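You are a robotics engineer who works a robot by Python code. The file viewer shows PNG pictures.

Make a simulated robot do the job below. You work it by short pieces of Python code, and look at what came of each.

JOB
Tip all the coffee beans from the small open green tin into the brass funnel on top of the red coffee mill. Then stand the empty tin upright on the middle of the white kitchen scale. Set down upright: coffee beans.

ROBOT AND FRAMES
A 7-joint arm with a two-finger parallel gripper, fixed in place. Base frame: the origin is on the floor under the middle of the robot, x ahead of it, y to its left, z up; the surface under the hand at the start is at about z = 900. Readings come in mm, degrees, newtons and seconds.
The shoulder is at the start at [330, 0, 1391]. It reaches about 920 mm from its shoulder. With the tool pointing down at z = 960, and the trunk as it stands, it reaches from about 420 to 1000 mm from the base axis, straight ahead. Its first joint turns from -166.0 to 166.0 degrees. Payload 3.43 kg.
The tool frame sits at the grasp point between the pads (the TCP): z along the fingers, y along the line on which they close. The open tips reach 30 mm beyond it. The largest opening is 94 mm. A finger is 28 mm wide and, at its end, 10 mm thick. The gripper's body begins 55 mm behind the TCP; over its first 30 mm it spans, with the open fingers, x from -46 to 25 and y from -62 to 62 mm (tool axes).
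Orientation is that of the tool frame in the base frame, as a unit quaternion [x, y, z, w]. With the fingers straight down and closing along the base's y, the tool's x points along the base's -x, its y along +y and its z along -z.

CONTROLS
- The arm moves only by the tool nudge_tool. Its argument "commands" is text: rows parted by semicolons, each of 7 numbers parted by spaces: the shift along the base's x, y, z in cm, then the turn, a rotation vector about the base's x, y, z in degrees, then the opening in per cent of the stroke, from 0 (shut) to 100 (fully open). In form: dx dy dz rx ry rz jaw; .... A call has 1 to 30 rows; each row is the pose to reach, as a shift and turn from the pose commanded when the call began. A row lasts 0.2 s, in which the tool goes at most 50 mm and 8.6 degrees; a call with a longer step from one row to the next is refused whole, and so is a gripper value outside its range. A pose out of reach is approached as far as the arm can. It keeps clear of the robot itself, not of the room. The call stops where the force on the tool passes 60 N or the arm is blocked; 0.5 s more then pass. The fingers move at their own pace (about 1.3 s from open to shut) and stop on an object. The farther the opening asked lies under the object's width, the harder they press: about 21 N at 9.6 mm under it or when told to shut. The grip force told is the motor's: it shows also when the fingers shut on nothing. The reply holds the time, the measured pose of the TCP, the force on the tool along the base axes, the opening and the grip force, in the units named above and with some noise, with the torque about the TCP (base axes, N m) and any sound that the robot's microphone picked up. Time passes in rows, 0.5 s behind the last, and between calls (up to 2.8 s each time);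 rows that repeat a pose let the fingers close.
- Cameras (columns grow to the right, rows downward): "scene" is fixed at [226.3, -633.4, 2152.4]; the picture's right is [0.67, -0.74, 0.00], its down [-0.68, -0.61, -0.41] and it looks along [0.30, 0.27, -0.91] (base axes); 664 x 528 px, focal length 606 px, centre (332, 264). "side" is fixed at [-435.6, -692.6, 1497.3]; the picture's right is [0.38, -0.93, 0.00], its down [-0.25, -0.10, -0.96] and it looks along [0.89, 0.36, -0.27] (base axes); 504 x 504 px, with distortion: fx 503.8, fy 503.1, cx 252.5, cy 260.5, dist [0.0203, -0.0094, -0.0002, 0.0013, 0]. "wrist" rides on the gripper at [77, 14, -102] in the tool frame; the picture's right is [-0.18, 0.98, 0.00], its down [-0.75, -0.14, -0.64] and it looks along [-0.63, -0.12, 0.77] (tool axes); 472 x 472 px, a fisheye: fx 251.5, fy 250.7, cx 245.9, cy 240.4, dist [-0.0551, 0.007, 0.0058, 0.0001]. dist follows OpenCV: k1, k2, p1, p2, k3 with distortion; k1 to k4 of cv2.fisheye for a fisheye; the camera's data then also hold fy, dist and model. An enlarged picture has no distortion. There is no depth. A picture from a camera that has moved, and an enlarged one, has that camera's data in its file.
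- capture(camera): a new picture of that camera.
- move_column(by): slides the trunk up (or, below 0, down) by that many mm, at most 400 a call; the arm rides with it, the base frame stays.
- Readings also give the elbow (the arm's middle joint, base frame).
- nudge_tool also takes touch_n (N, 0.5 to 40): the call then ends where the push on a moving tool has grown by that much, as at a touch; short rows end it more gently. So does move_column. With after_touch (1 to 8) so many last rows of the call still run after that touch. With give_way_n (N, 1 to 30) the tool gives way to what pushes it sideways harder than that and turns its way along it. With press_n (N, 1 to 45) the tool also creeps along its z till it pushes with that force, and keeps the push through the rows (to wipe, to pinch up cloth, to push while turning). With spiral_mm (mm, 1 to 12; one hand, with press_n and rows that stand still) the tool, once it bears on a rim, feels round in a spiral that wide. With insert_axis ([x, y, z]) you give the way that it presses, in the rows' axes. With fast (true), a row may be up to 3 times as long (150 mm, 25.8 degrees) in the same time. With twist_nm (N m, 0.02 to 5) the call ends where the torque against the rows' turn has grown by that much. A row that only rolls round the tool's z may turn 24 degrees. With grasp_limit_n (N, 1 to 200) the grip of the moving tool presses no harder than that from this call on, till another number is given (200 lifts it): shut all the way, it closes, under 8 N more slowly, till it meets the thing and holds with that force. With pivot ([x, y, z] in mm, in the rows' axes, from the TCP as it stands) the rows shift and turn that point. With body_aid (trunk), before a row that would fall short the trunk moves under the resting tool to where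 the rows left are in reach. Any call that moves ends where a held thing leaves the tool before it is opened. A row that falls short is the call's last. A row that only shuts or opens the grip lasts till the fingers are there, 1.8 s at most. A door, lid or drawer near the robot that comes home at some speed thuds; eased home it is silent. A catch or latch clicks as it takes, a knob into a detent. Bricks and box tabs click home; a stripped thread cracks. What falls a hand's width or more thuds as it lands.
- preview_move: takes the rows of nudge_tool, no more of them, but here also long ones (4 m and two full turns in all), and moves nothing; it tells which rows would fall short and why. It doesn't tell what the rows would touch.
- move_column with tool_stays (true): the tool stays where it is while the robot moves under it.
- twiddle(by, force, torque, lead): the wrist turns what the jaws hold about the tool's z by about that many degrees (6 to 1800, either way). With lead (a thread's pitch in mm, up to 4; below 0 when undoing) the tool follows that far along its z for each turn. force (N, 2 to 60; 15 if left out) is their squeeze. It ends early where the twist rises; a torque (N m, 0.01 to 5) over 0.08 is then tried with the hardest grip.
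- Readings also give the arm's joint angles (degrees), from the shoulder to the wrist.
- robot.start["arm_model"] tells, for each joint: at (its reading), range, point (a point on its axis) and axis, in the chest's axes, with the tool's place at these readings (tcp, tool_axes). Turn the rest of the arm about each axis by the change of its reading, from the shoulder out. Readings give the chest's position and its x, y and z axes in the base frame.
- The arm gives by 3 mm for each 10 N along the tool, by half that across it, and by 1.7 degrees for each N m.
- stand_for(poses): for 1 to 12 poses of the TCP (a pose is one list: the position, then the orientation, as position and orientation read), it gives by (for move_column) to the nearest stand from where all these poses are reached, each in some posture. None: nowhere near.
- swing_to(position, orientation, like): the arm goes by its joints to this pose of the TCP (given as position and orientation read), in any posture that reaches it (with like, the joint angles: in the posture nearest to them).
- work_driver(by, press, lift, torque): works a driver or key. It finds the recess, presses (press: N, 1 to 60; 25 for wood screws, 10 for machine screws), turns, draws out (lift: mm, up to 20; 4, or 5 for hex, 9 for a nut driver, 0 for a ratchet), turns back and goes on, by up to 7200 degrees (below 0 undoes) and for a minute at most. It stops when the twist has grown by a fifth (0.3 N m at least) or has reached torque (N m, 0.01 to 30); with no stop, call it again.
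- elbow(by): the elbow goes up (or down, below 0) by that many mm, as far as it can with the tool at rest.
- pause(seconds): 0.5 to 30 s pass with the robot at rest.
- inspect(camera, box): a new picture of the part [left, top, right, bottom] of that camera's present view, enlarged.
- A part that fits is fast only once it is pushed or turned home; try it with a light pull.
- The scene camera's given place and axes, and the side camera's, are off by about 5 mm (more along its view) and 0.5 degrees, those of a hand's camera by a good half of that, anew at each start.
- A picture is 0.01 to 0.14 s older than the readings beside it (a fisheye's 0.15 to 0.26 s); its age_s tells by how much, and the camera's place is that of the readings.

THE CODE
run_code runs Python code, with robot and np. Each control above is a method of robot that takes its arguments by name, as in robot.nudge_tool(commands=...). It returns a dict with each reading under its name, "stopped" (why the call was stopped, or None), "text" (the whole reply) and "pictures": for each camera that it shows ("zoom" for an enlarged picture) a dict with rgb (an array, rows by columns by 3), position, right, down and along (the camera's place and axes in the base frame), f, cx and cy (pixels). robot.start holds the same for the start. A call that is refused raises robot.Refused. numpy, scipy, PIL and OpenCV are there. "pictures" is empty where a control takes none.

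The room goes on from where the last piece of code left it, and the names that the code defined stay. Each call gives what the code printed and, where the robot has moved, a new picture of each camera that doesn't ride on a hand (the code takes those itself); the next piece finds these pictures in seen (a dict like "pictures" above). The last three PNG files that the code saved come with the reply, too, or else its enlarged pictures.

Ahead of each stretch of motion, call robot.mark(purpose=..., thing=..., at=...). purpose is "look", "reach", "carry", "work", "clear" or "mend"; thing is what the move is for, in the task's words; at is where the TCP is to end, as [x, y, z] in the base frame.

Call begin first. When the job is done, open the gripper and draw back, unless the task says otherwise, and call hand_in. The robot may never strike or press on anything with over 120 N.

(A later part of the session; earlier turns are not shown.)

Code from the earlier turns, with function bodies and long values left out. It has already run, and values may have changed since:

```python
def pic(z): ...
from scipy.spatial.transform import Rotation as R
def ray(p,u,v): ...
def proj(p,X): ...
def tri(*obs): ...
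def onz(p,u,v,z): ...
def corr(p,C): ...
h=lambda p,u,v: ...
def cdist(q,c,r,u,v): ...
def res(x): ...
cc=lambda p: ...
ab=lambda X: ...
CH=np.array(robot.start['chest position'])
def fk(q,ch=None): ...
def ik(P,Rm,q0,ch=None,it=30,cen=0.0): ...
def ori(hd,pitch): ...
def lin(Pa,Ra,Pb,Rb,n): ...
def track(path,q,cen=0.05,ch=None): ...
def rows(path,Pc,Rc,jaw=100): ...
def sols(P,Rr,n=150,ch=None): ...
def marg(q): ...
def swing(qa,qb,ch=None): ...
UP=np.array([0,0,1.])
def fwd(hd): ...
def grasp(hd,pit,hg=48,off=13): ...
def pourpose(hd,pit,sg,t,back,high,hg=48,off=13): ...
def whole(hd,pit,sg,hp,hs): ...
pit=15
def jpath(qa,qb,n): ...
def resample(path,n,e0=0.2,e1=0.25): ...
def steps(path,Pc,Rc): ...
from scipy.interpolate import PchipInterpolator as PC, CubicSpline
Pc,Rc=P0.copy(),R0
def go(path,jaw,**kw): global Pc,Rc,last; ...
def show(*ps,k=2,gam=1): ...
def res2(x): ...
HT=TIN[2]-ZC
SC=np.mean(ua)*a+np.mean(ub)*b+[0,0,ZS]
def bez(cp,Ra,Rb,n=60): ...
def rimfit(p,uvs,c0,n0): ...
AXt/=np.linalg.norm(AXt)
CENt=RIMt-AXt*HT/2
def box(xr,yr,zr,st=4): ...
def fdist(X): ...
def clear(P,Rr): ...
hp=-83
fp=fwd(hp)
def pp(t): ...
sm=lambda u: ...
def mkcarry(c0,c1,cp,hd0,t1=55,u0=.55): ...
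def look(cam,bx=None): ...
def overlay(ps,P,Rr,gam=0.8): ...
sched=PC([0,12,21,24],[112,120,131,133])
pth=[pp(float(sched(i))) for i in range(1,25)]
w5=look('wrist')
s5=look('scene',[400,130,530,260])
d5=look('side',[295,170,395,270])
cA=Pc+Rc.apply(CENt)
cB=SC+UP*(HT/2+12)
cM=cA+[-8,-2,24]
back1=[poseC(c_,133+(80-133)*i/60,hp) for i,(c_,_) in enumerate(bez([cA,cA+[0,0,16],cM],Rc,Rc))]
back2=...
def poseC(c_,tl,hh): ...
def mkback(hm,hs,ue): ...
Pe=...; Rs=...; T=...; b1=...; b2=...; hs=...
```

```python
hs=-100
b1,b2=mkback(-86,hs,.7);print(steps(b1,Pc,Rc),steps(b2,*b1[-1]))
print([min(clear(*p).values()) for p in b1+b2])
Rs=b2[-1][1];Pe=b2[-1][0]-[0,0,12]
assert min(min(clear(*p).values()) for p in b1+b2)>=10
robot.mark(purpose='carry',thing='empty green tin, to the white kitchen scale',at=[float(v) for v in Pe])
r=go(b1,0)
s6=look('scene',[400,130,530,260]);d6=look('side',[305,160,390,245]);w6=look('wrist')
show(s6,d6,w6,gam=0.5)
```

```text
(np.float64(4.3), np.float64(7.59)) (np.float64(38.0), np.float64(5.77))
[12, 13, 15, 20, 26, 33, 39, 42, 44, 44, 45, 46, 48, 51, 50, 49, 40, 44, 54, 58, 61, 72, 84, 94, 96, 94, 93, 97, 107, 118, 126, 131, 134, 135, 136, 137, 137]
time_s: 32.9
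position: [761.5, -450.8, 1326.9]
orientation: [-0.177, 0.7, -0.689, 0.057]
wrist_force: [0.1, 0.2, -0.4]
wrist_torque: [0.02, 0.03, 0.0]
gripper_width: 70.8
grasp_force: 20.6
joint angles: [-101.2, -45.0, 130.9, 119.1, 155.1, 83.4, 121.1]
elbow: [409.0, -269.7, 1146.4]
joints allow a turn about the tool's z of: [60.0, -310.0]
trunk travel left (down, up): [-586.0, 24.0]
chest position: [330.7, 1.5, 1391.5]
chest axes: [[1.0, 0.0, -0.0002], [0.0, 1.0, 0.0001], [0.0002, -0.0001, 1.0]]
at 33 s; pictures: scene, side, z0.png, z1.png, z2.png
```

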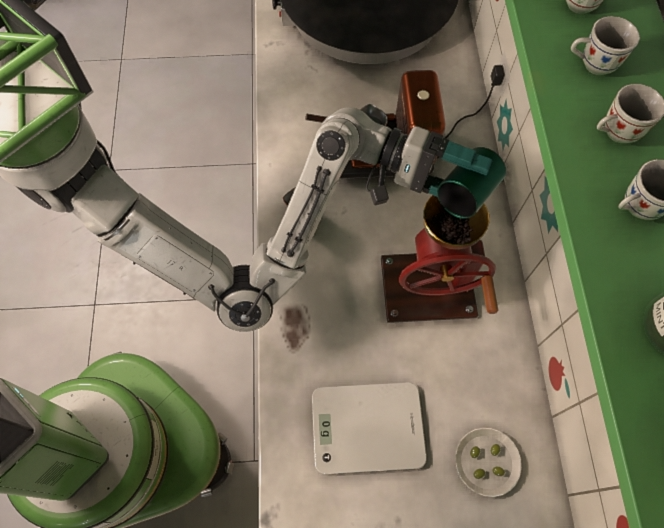

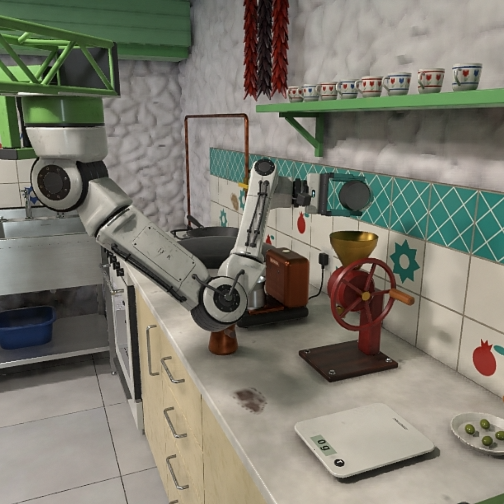

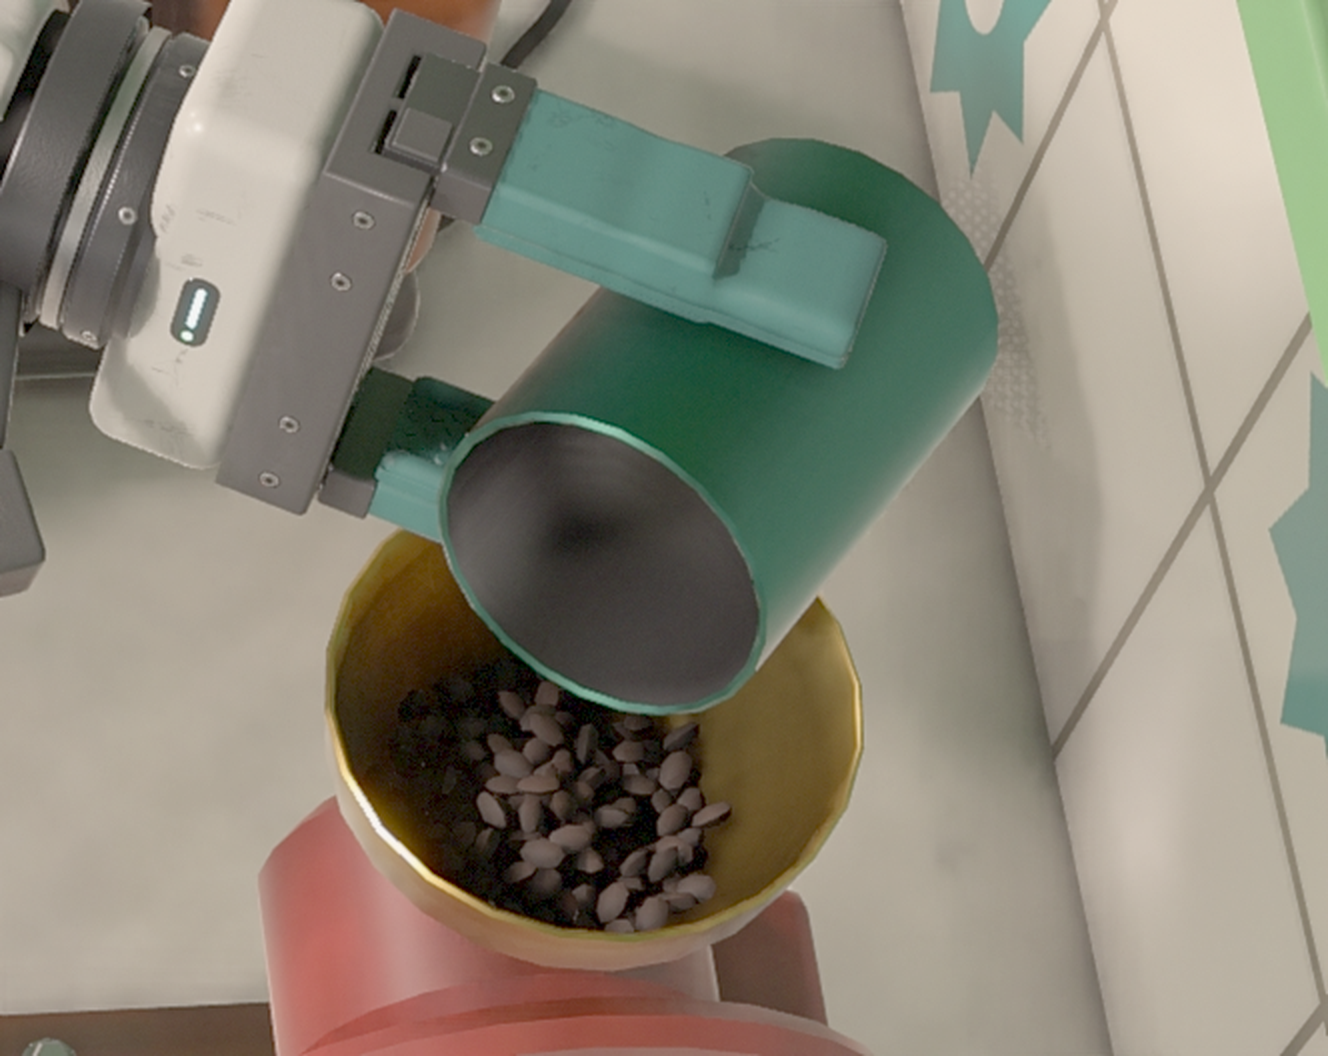

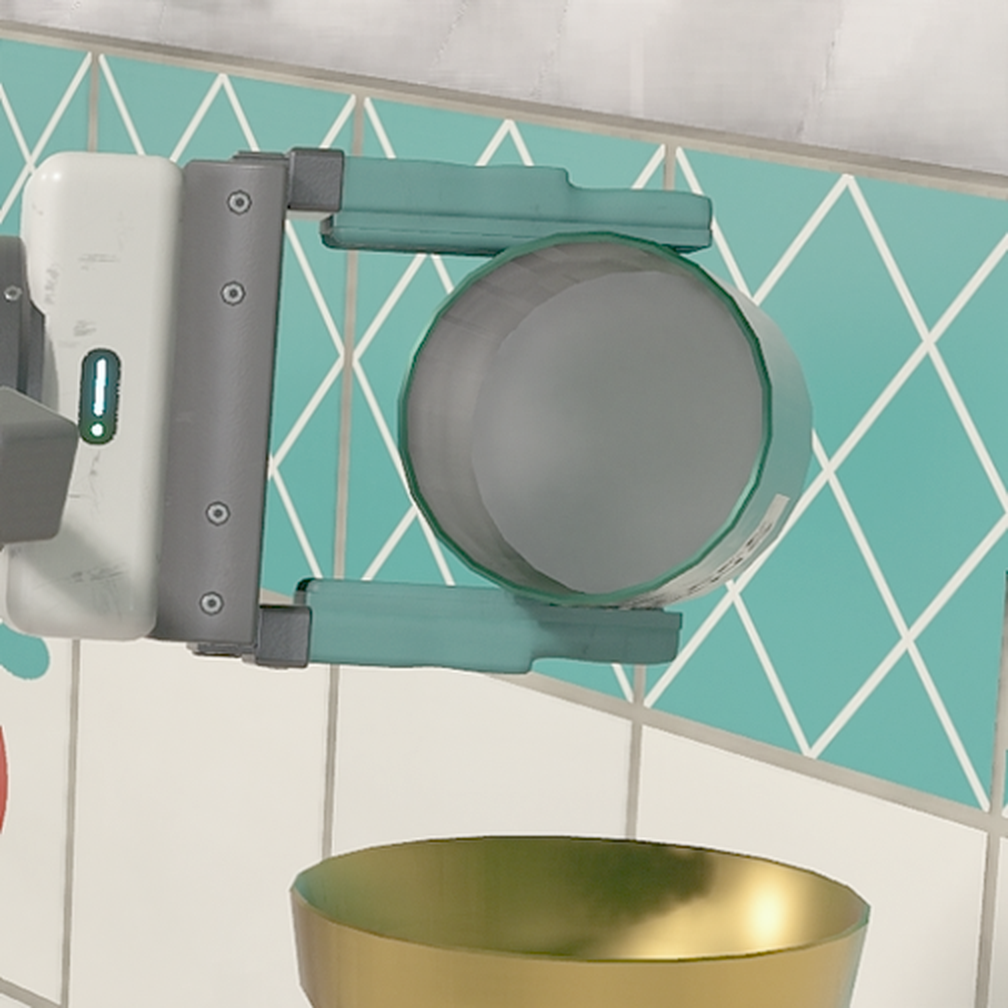

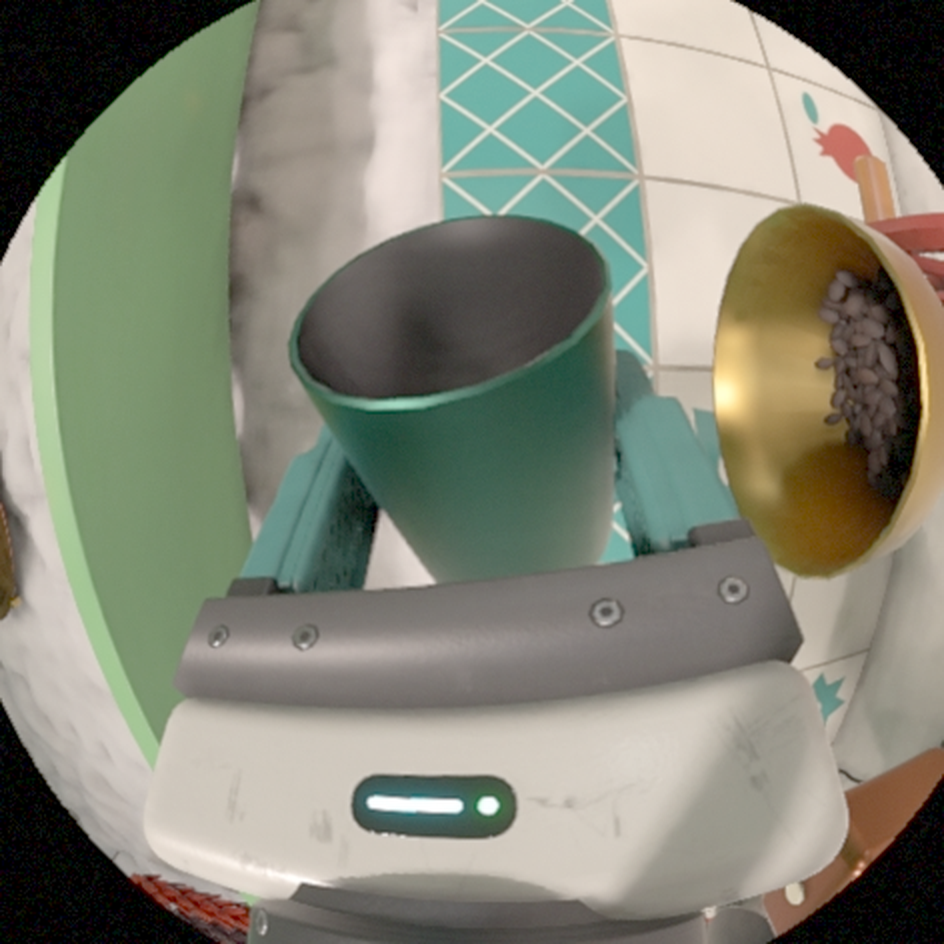

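```python
t1=robot.preview_move(commands=rows(b2+[(Pe,Rs),(Pe-fwd(hs)*80+[0,0,30],Rs)],Pc,Rc,0))['text'];print(t1)
assert t1=='every row is in reach'
r=go(b2,0)
if not r['stopped'] and np.linalg.norm(np.array(r['position'])-Pc)<3:
    r=go([(Pc-[0,0,d],Rc) for d in (3,6,8.5,10,11,12,13,14,15)],0,touch_n=2.5)
s7=look('scene',[295,350,445,490]);d7=look('side',[285,340,445,490])
show(s7,d7,gam=0.8)
print(Pe)
```

```text
every row is in reach
time_s: 38.7
position: [427.4, -551.7, 979.0]
orientation: [-0.508, 0.608, -0.393, -0.467]
wrist_force: [0.0, 1.3, -1.1]
wrist_torque: [0.01, 0.0, -0.02]
gripper_width: 70.8
grasp_force: 20.1
joint angles: [-33.2, -26.3, 85.0, 105.1, 141.4, 60.0, 67.5]
elbow: [213.7, -118.2, 1059.3]
joints allow a turn about the tool's z of: [170.0, -280.0]
trunk travel left (down, up): [-586.0, 24.0]
chest position: [328.3, -0.8, 1391.3]
chest axes: [[1.0, 0.0, -0.0001], [0.0, 1.0, 0.0001], [0.0001, -0.0001, 1.0]]
time_s: 41.0
position: [424.5, -550.5, 966.6]
orientation: [-0.507, 0.609, -0.393, -0.467]
wrist_force: [0.1, -0.5, 2.4]
wrist_torque: [0.03, -0.01, -0.01]
gripper_width: 70.8
grasp_force: 20.2
joint angles: [-33.1, -25.6, 84.7, 103.1, 139.9, 58.5, 68.9]
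elbow: [219.4, -117.7, 1056.6]
joints allow a turn about the tool's z of: [170.0, -280.0]
trunk travel left (down, up): [-587.0, 23.0]
chest position: [328.3, -0.8, 1391.5]
chest axes: [[1.0, 0.0, 0.0], [0.0, 1.0, 0.0001], [0.0, -0.0001, 1.0]]
stopped in row 9: the force on the tool changed by as much as was asked; the commanded pose now lies on the row's line, as far along as the tool got
[ 425.6 -551.4  966.7]
at 41 s; pictures: scene, side, z0.png, z1.png
```

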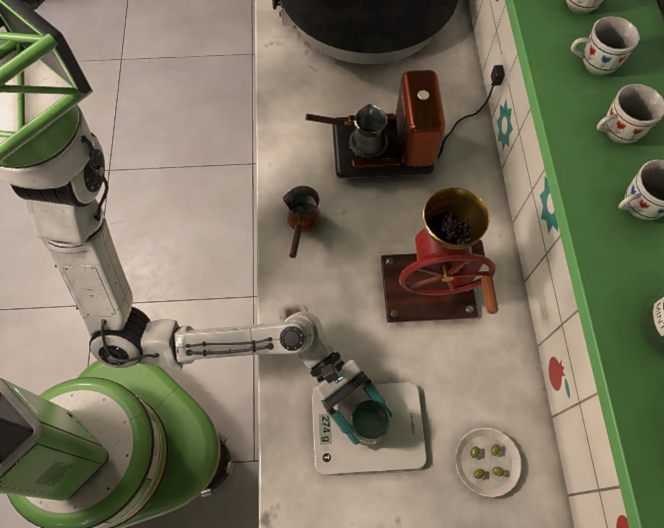

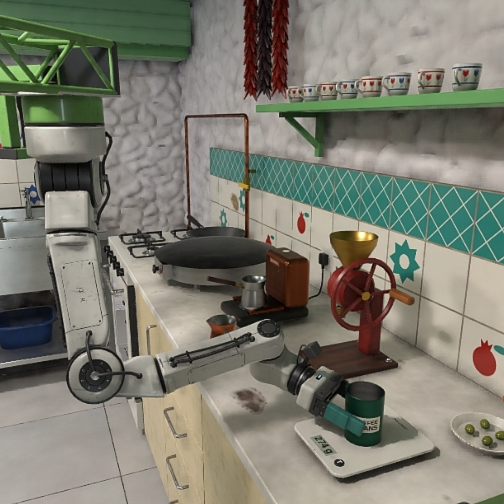

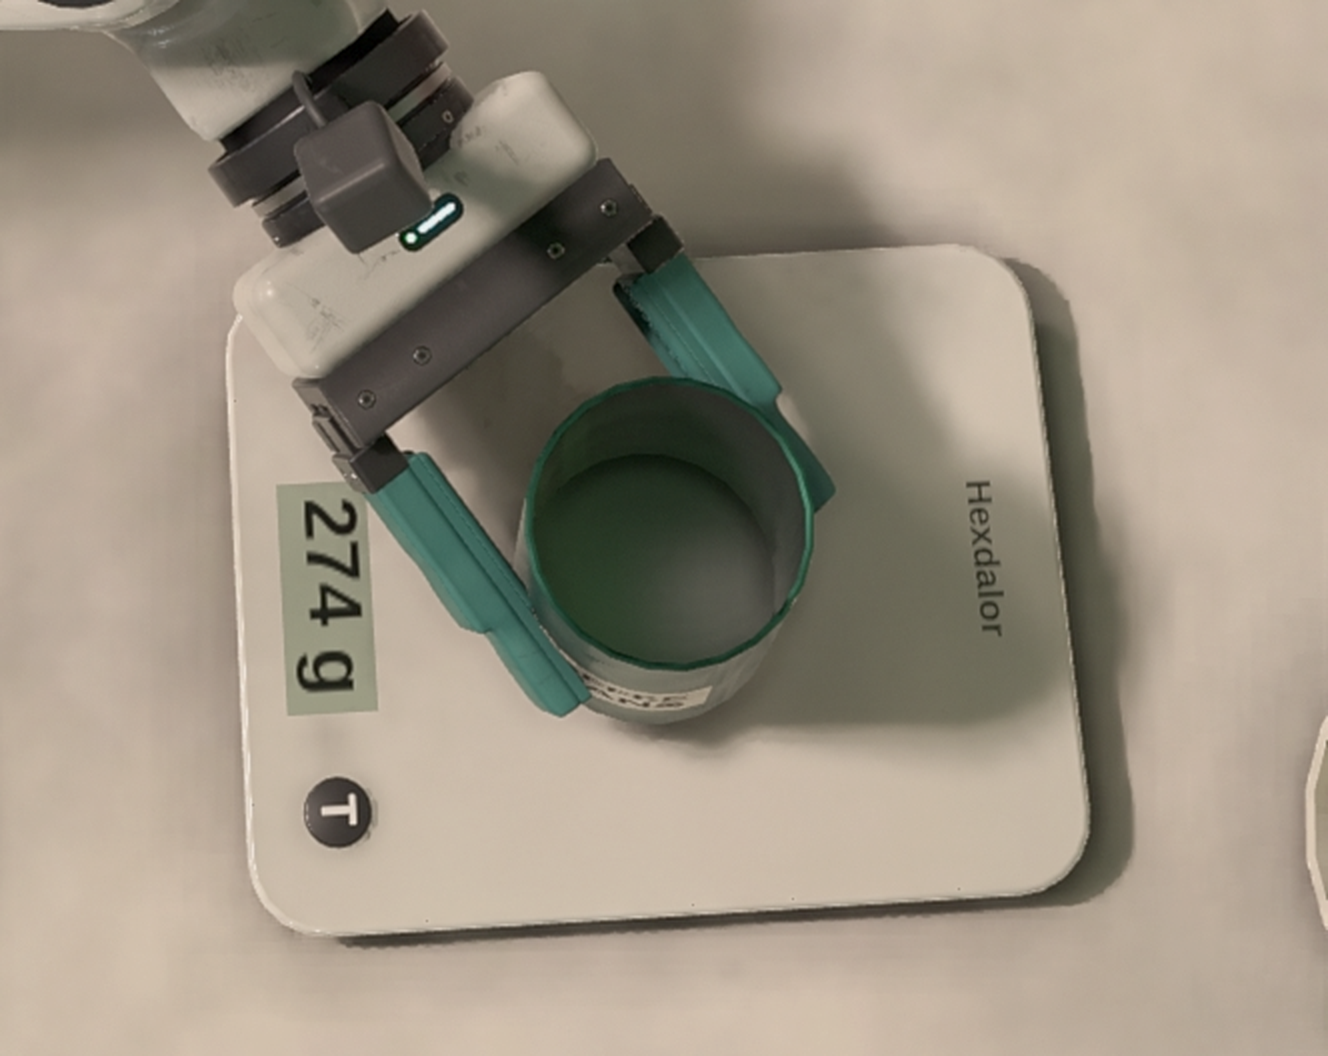

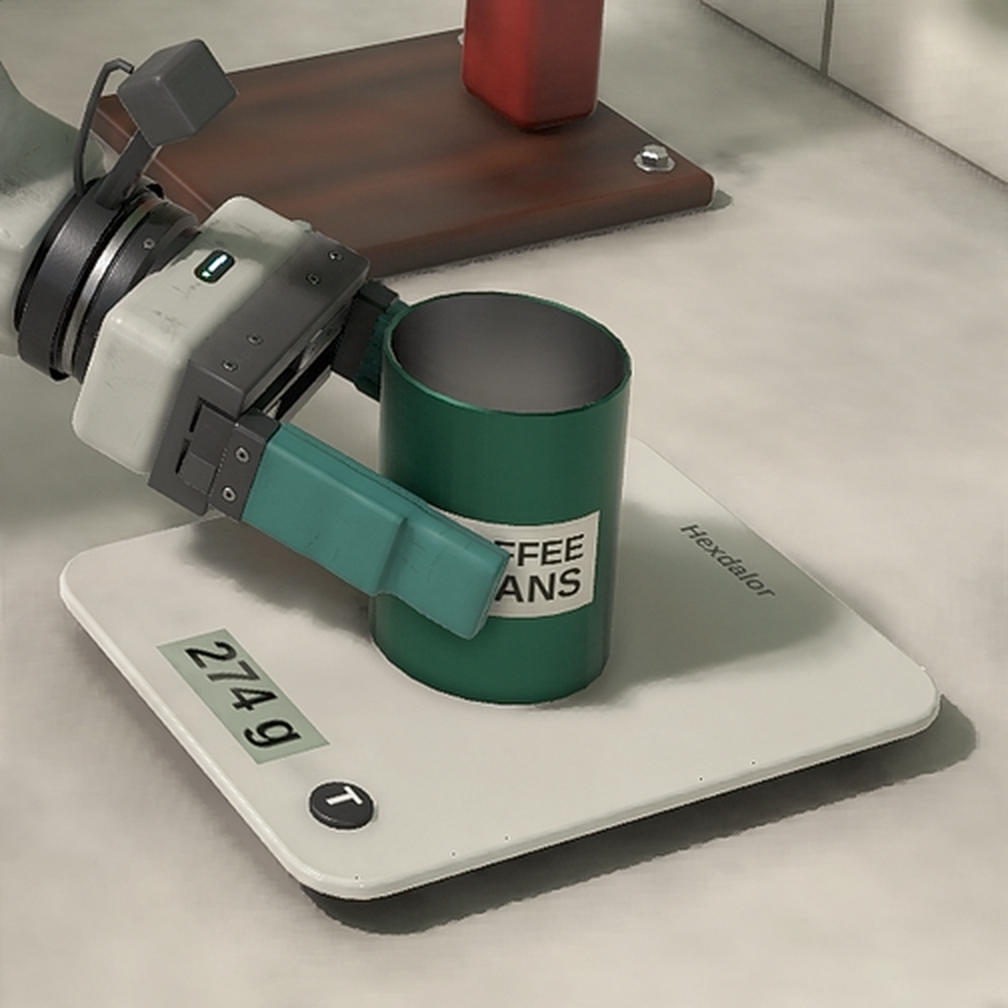

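```python
fs=fwd(hs);End=Pc-fs*110+[0,0,85]
ret=[(Pc,Rc)]+resample(bez([Pc,Pc-fs*70+[0,0,25],End],Rc,Rc),8,0.35,0.35)
t1=robot.preview_move(commands=rows(ret,Pc,Rc,100))['text'];print(t1,steps(ret,Pc,Rc))
assert t1=='every row is in reach'
robot.mark(purpose='clear',thing='empty green tin on the scale',at=[float(v) for v in End])
r=go(ret,100)
s8=look('scene',[295,350,445,490]);s9=look('scene',[260,110,560,380]);d8=look('side',[200,220,490,500])
show(s8,s9,d8,gam=0.8)
```

```text
every row is in reach (np.float64(27.1), np.float64(0.0))
time_s: 43.8
position: [443.6, -443.2, 1050.0]
orientation: [-0.507, 0.609, -0.393, -0.467]
wrist_force: [0.1, -0.4, -0.2]
wrist_torque: [0.0, -0.01, -0.02]
gripper_width: 93.7
grasp_force: 0.0
joint angles: [-17.4, -28.8, 63.1, 130.0, 140.2, 77.9, 61.8]
elbow: [183.9, -81.8, 1060.1]
joints allow a turn about the tool's z of: [120.0, -270.0]
trunk travel left (down, up): [-587.0, 23.0]
chest position: [328.3, -0.7, 1391.4]
chest axes: [[1.0, 0.0, -0.0001], [0.0, 1.0, 0.0], [0.0001, 0.0, 1.0]]
at 44 s; pictures: scene, side, z0.png, z1.png, z2.png
```

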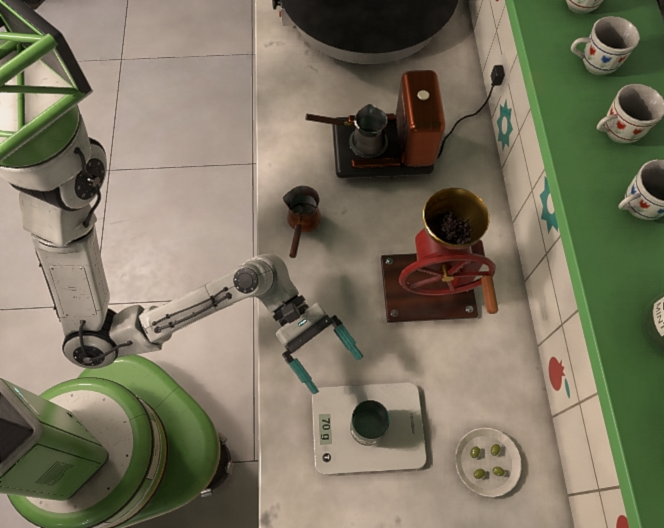

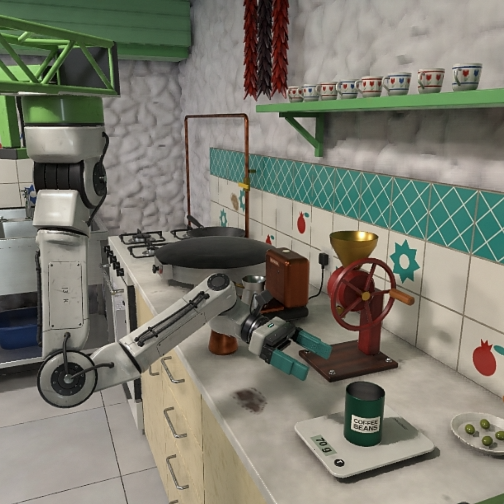

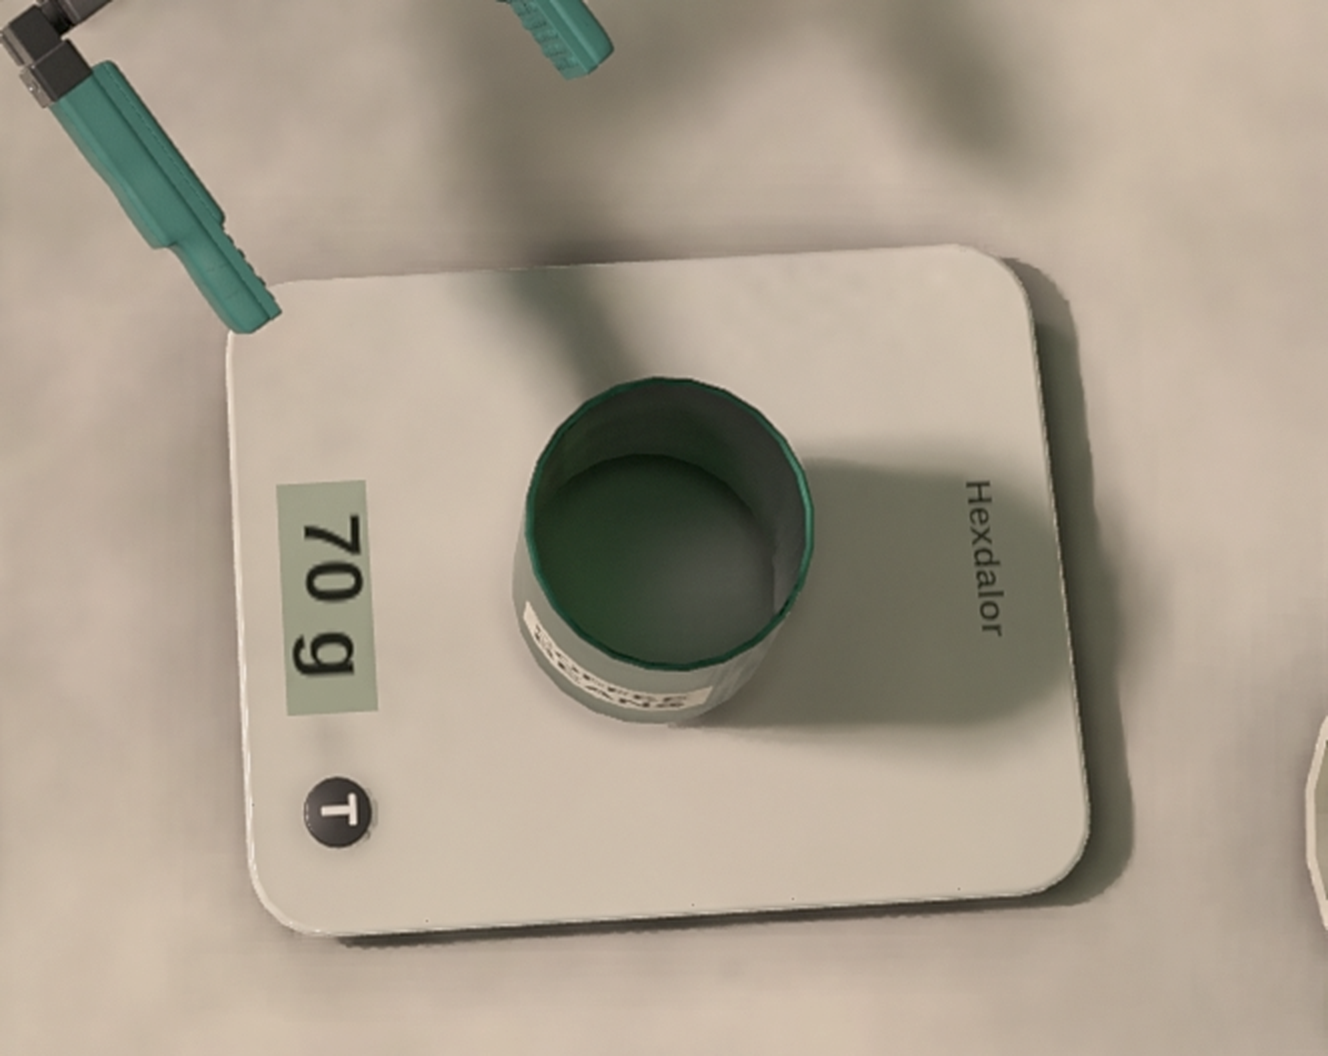

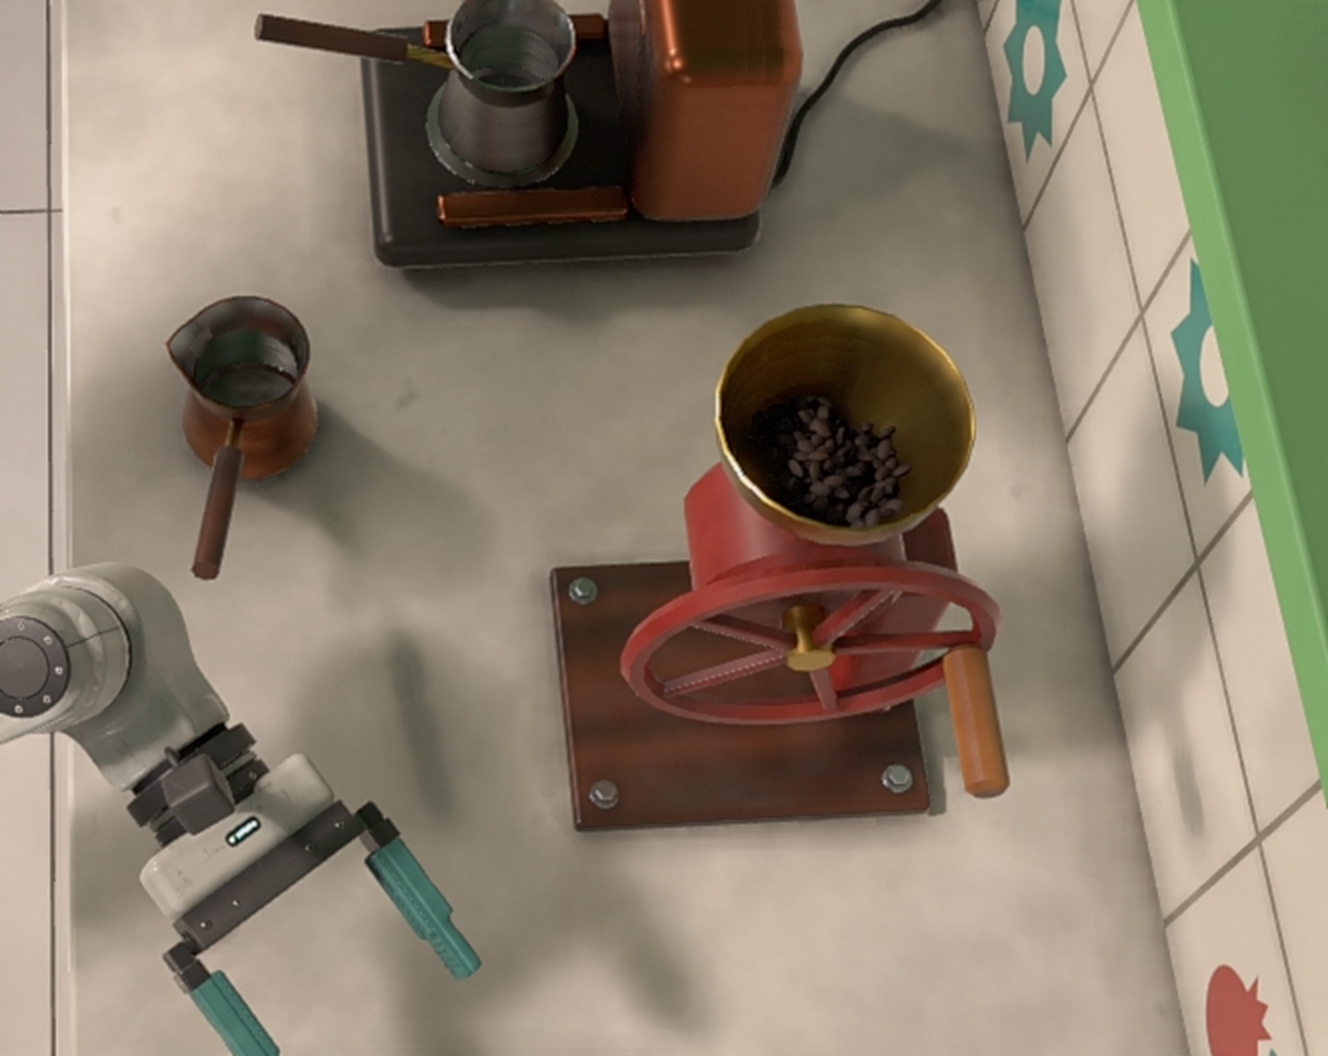

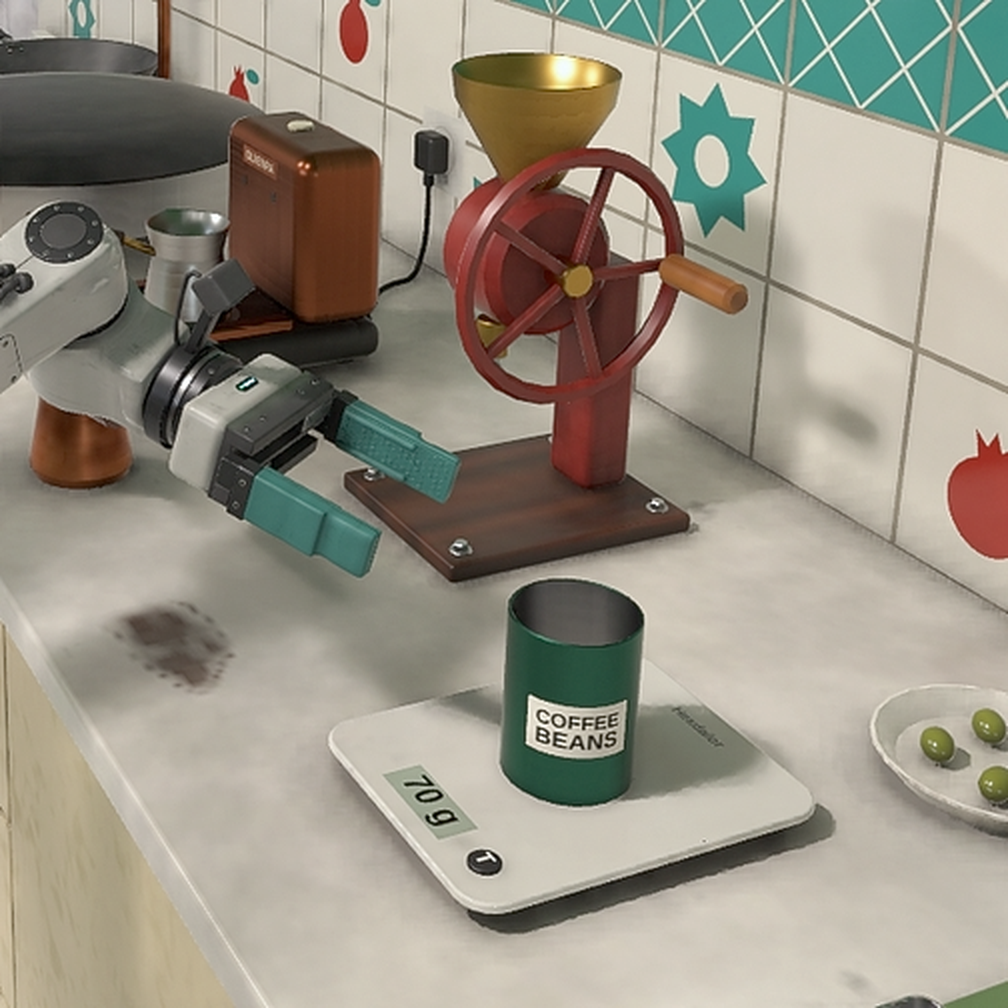

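```python
X,e=tri((cc(s8),670/2,523/2),(cc(d8),576/2,613/2));print(X,e,SC,'offset mm',np.linalg.norm((X-SC)[:2]))
```

```text
[ 422.  -565.8 1010.2] [0.0, 0.0] [ 423.2 -564.9  916.7] offset mm 1.4881662230178974
at 44 s; pictures: none, as the robot has not moved
```

Request:
hand_in()

```text
Handed in.
```

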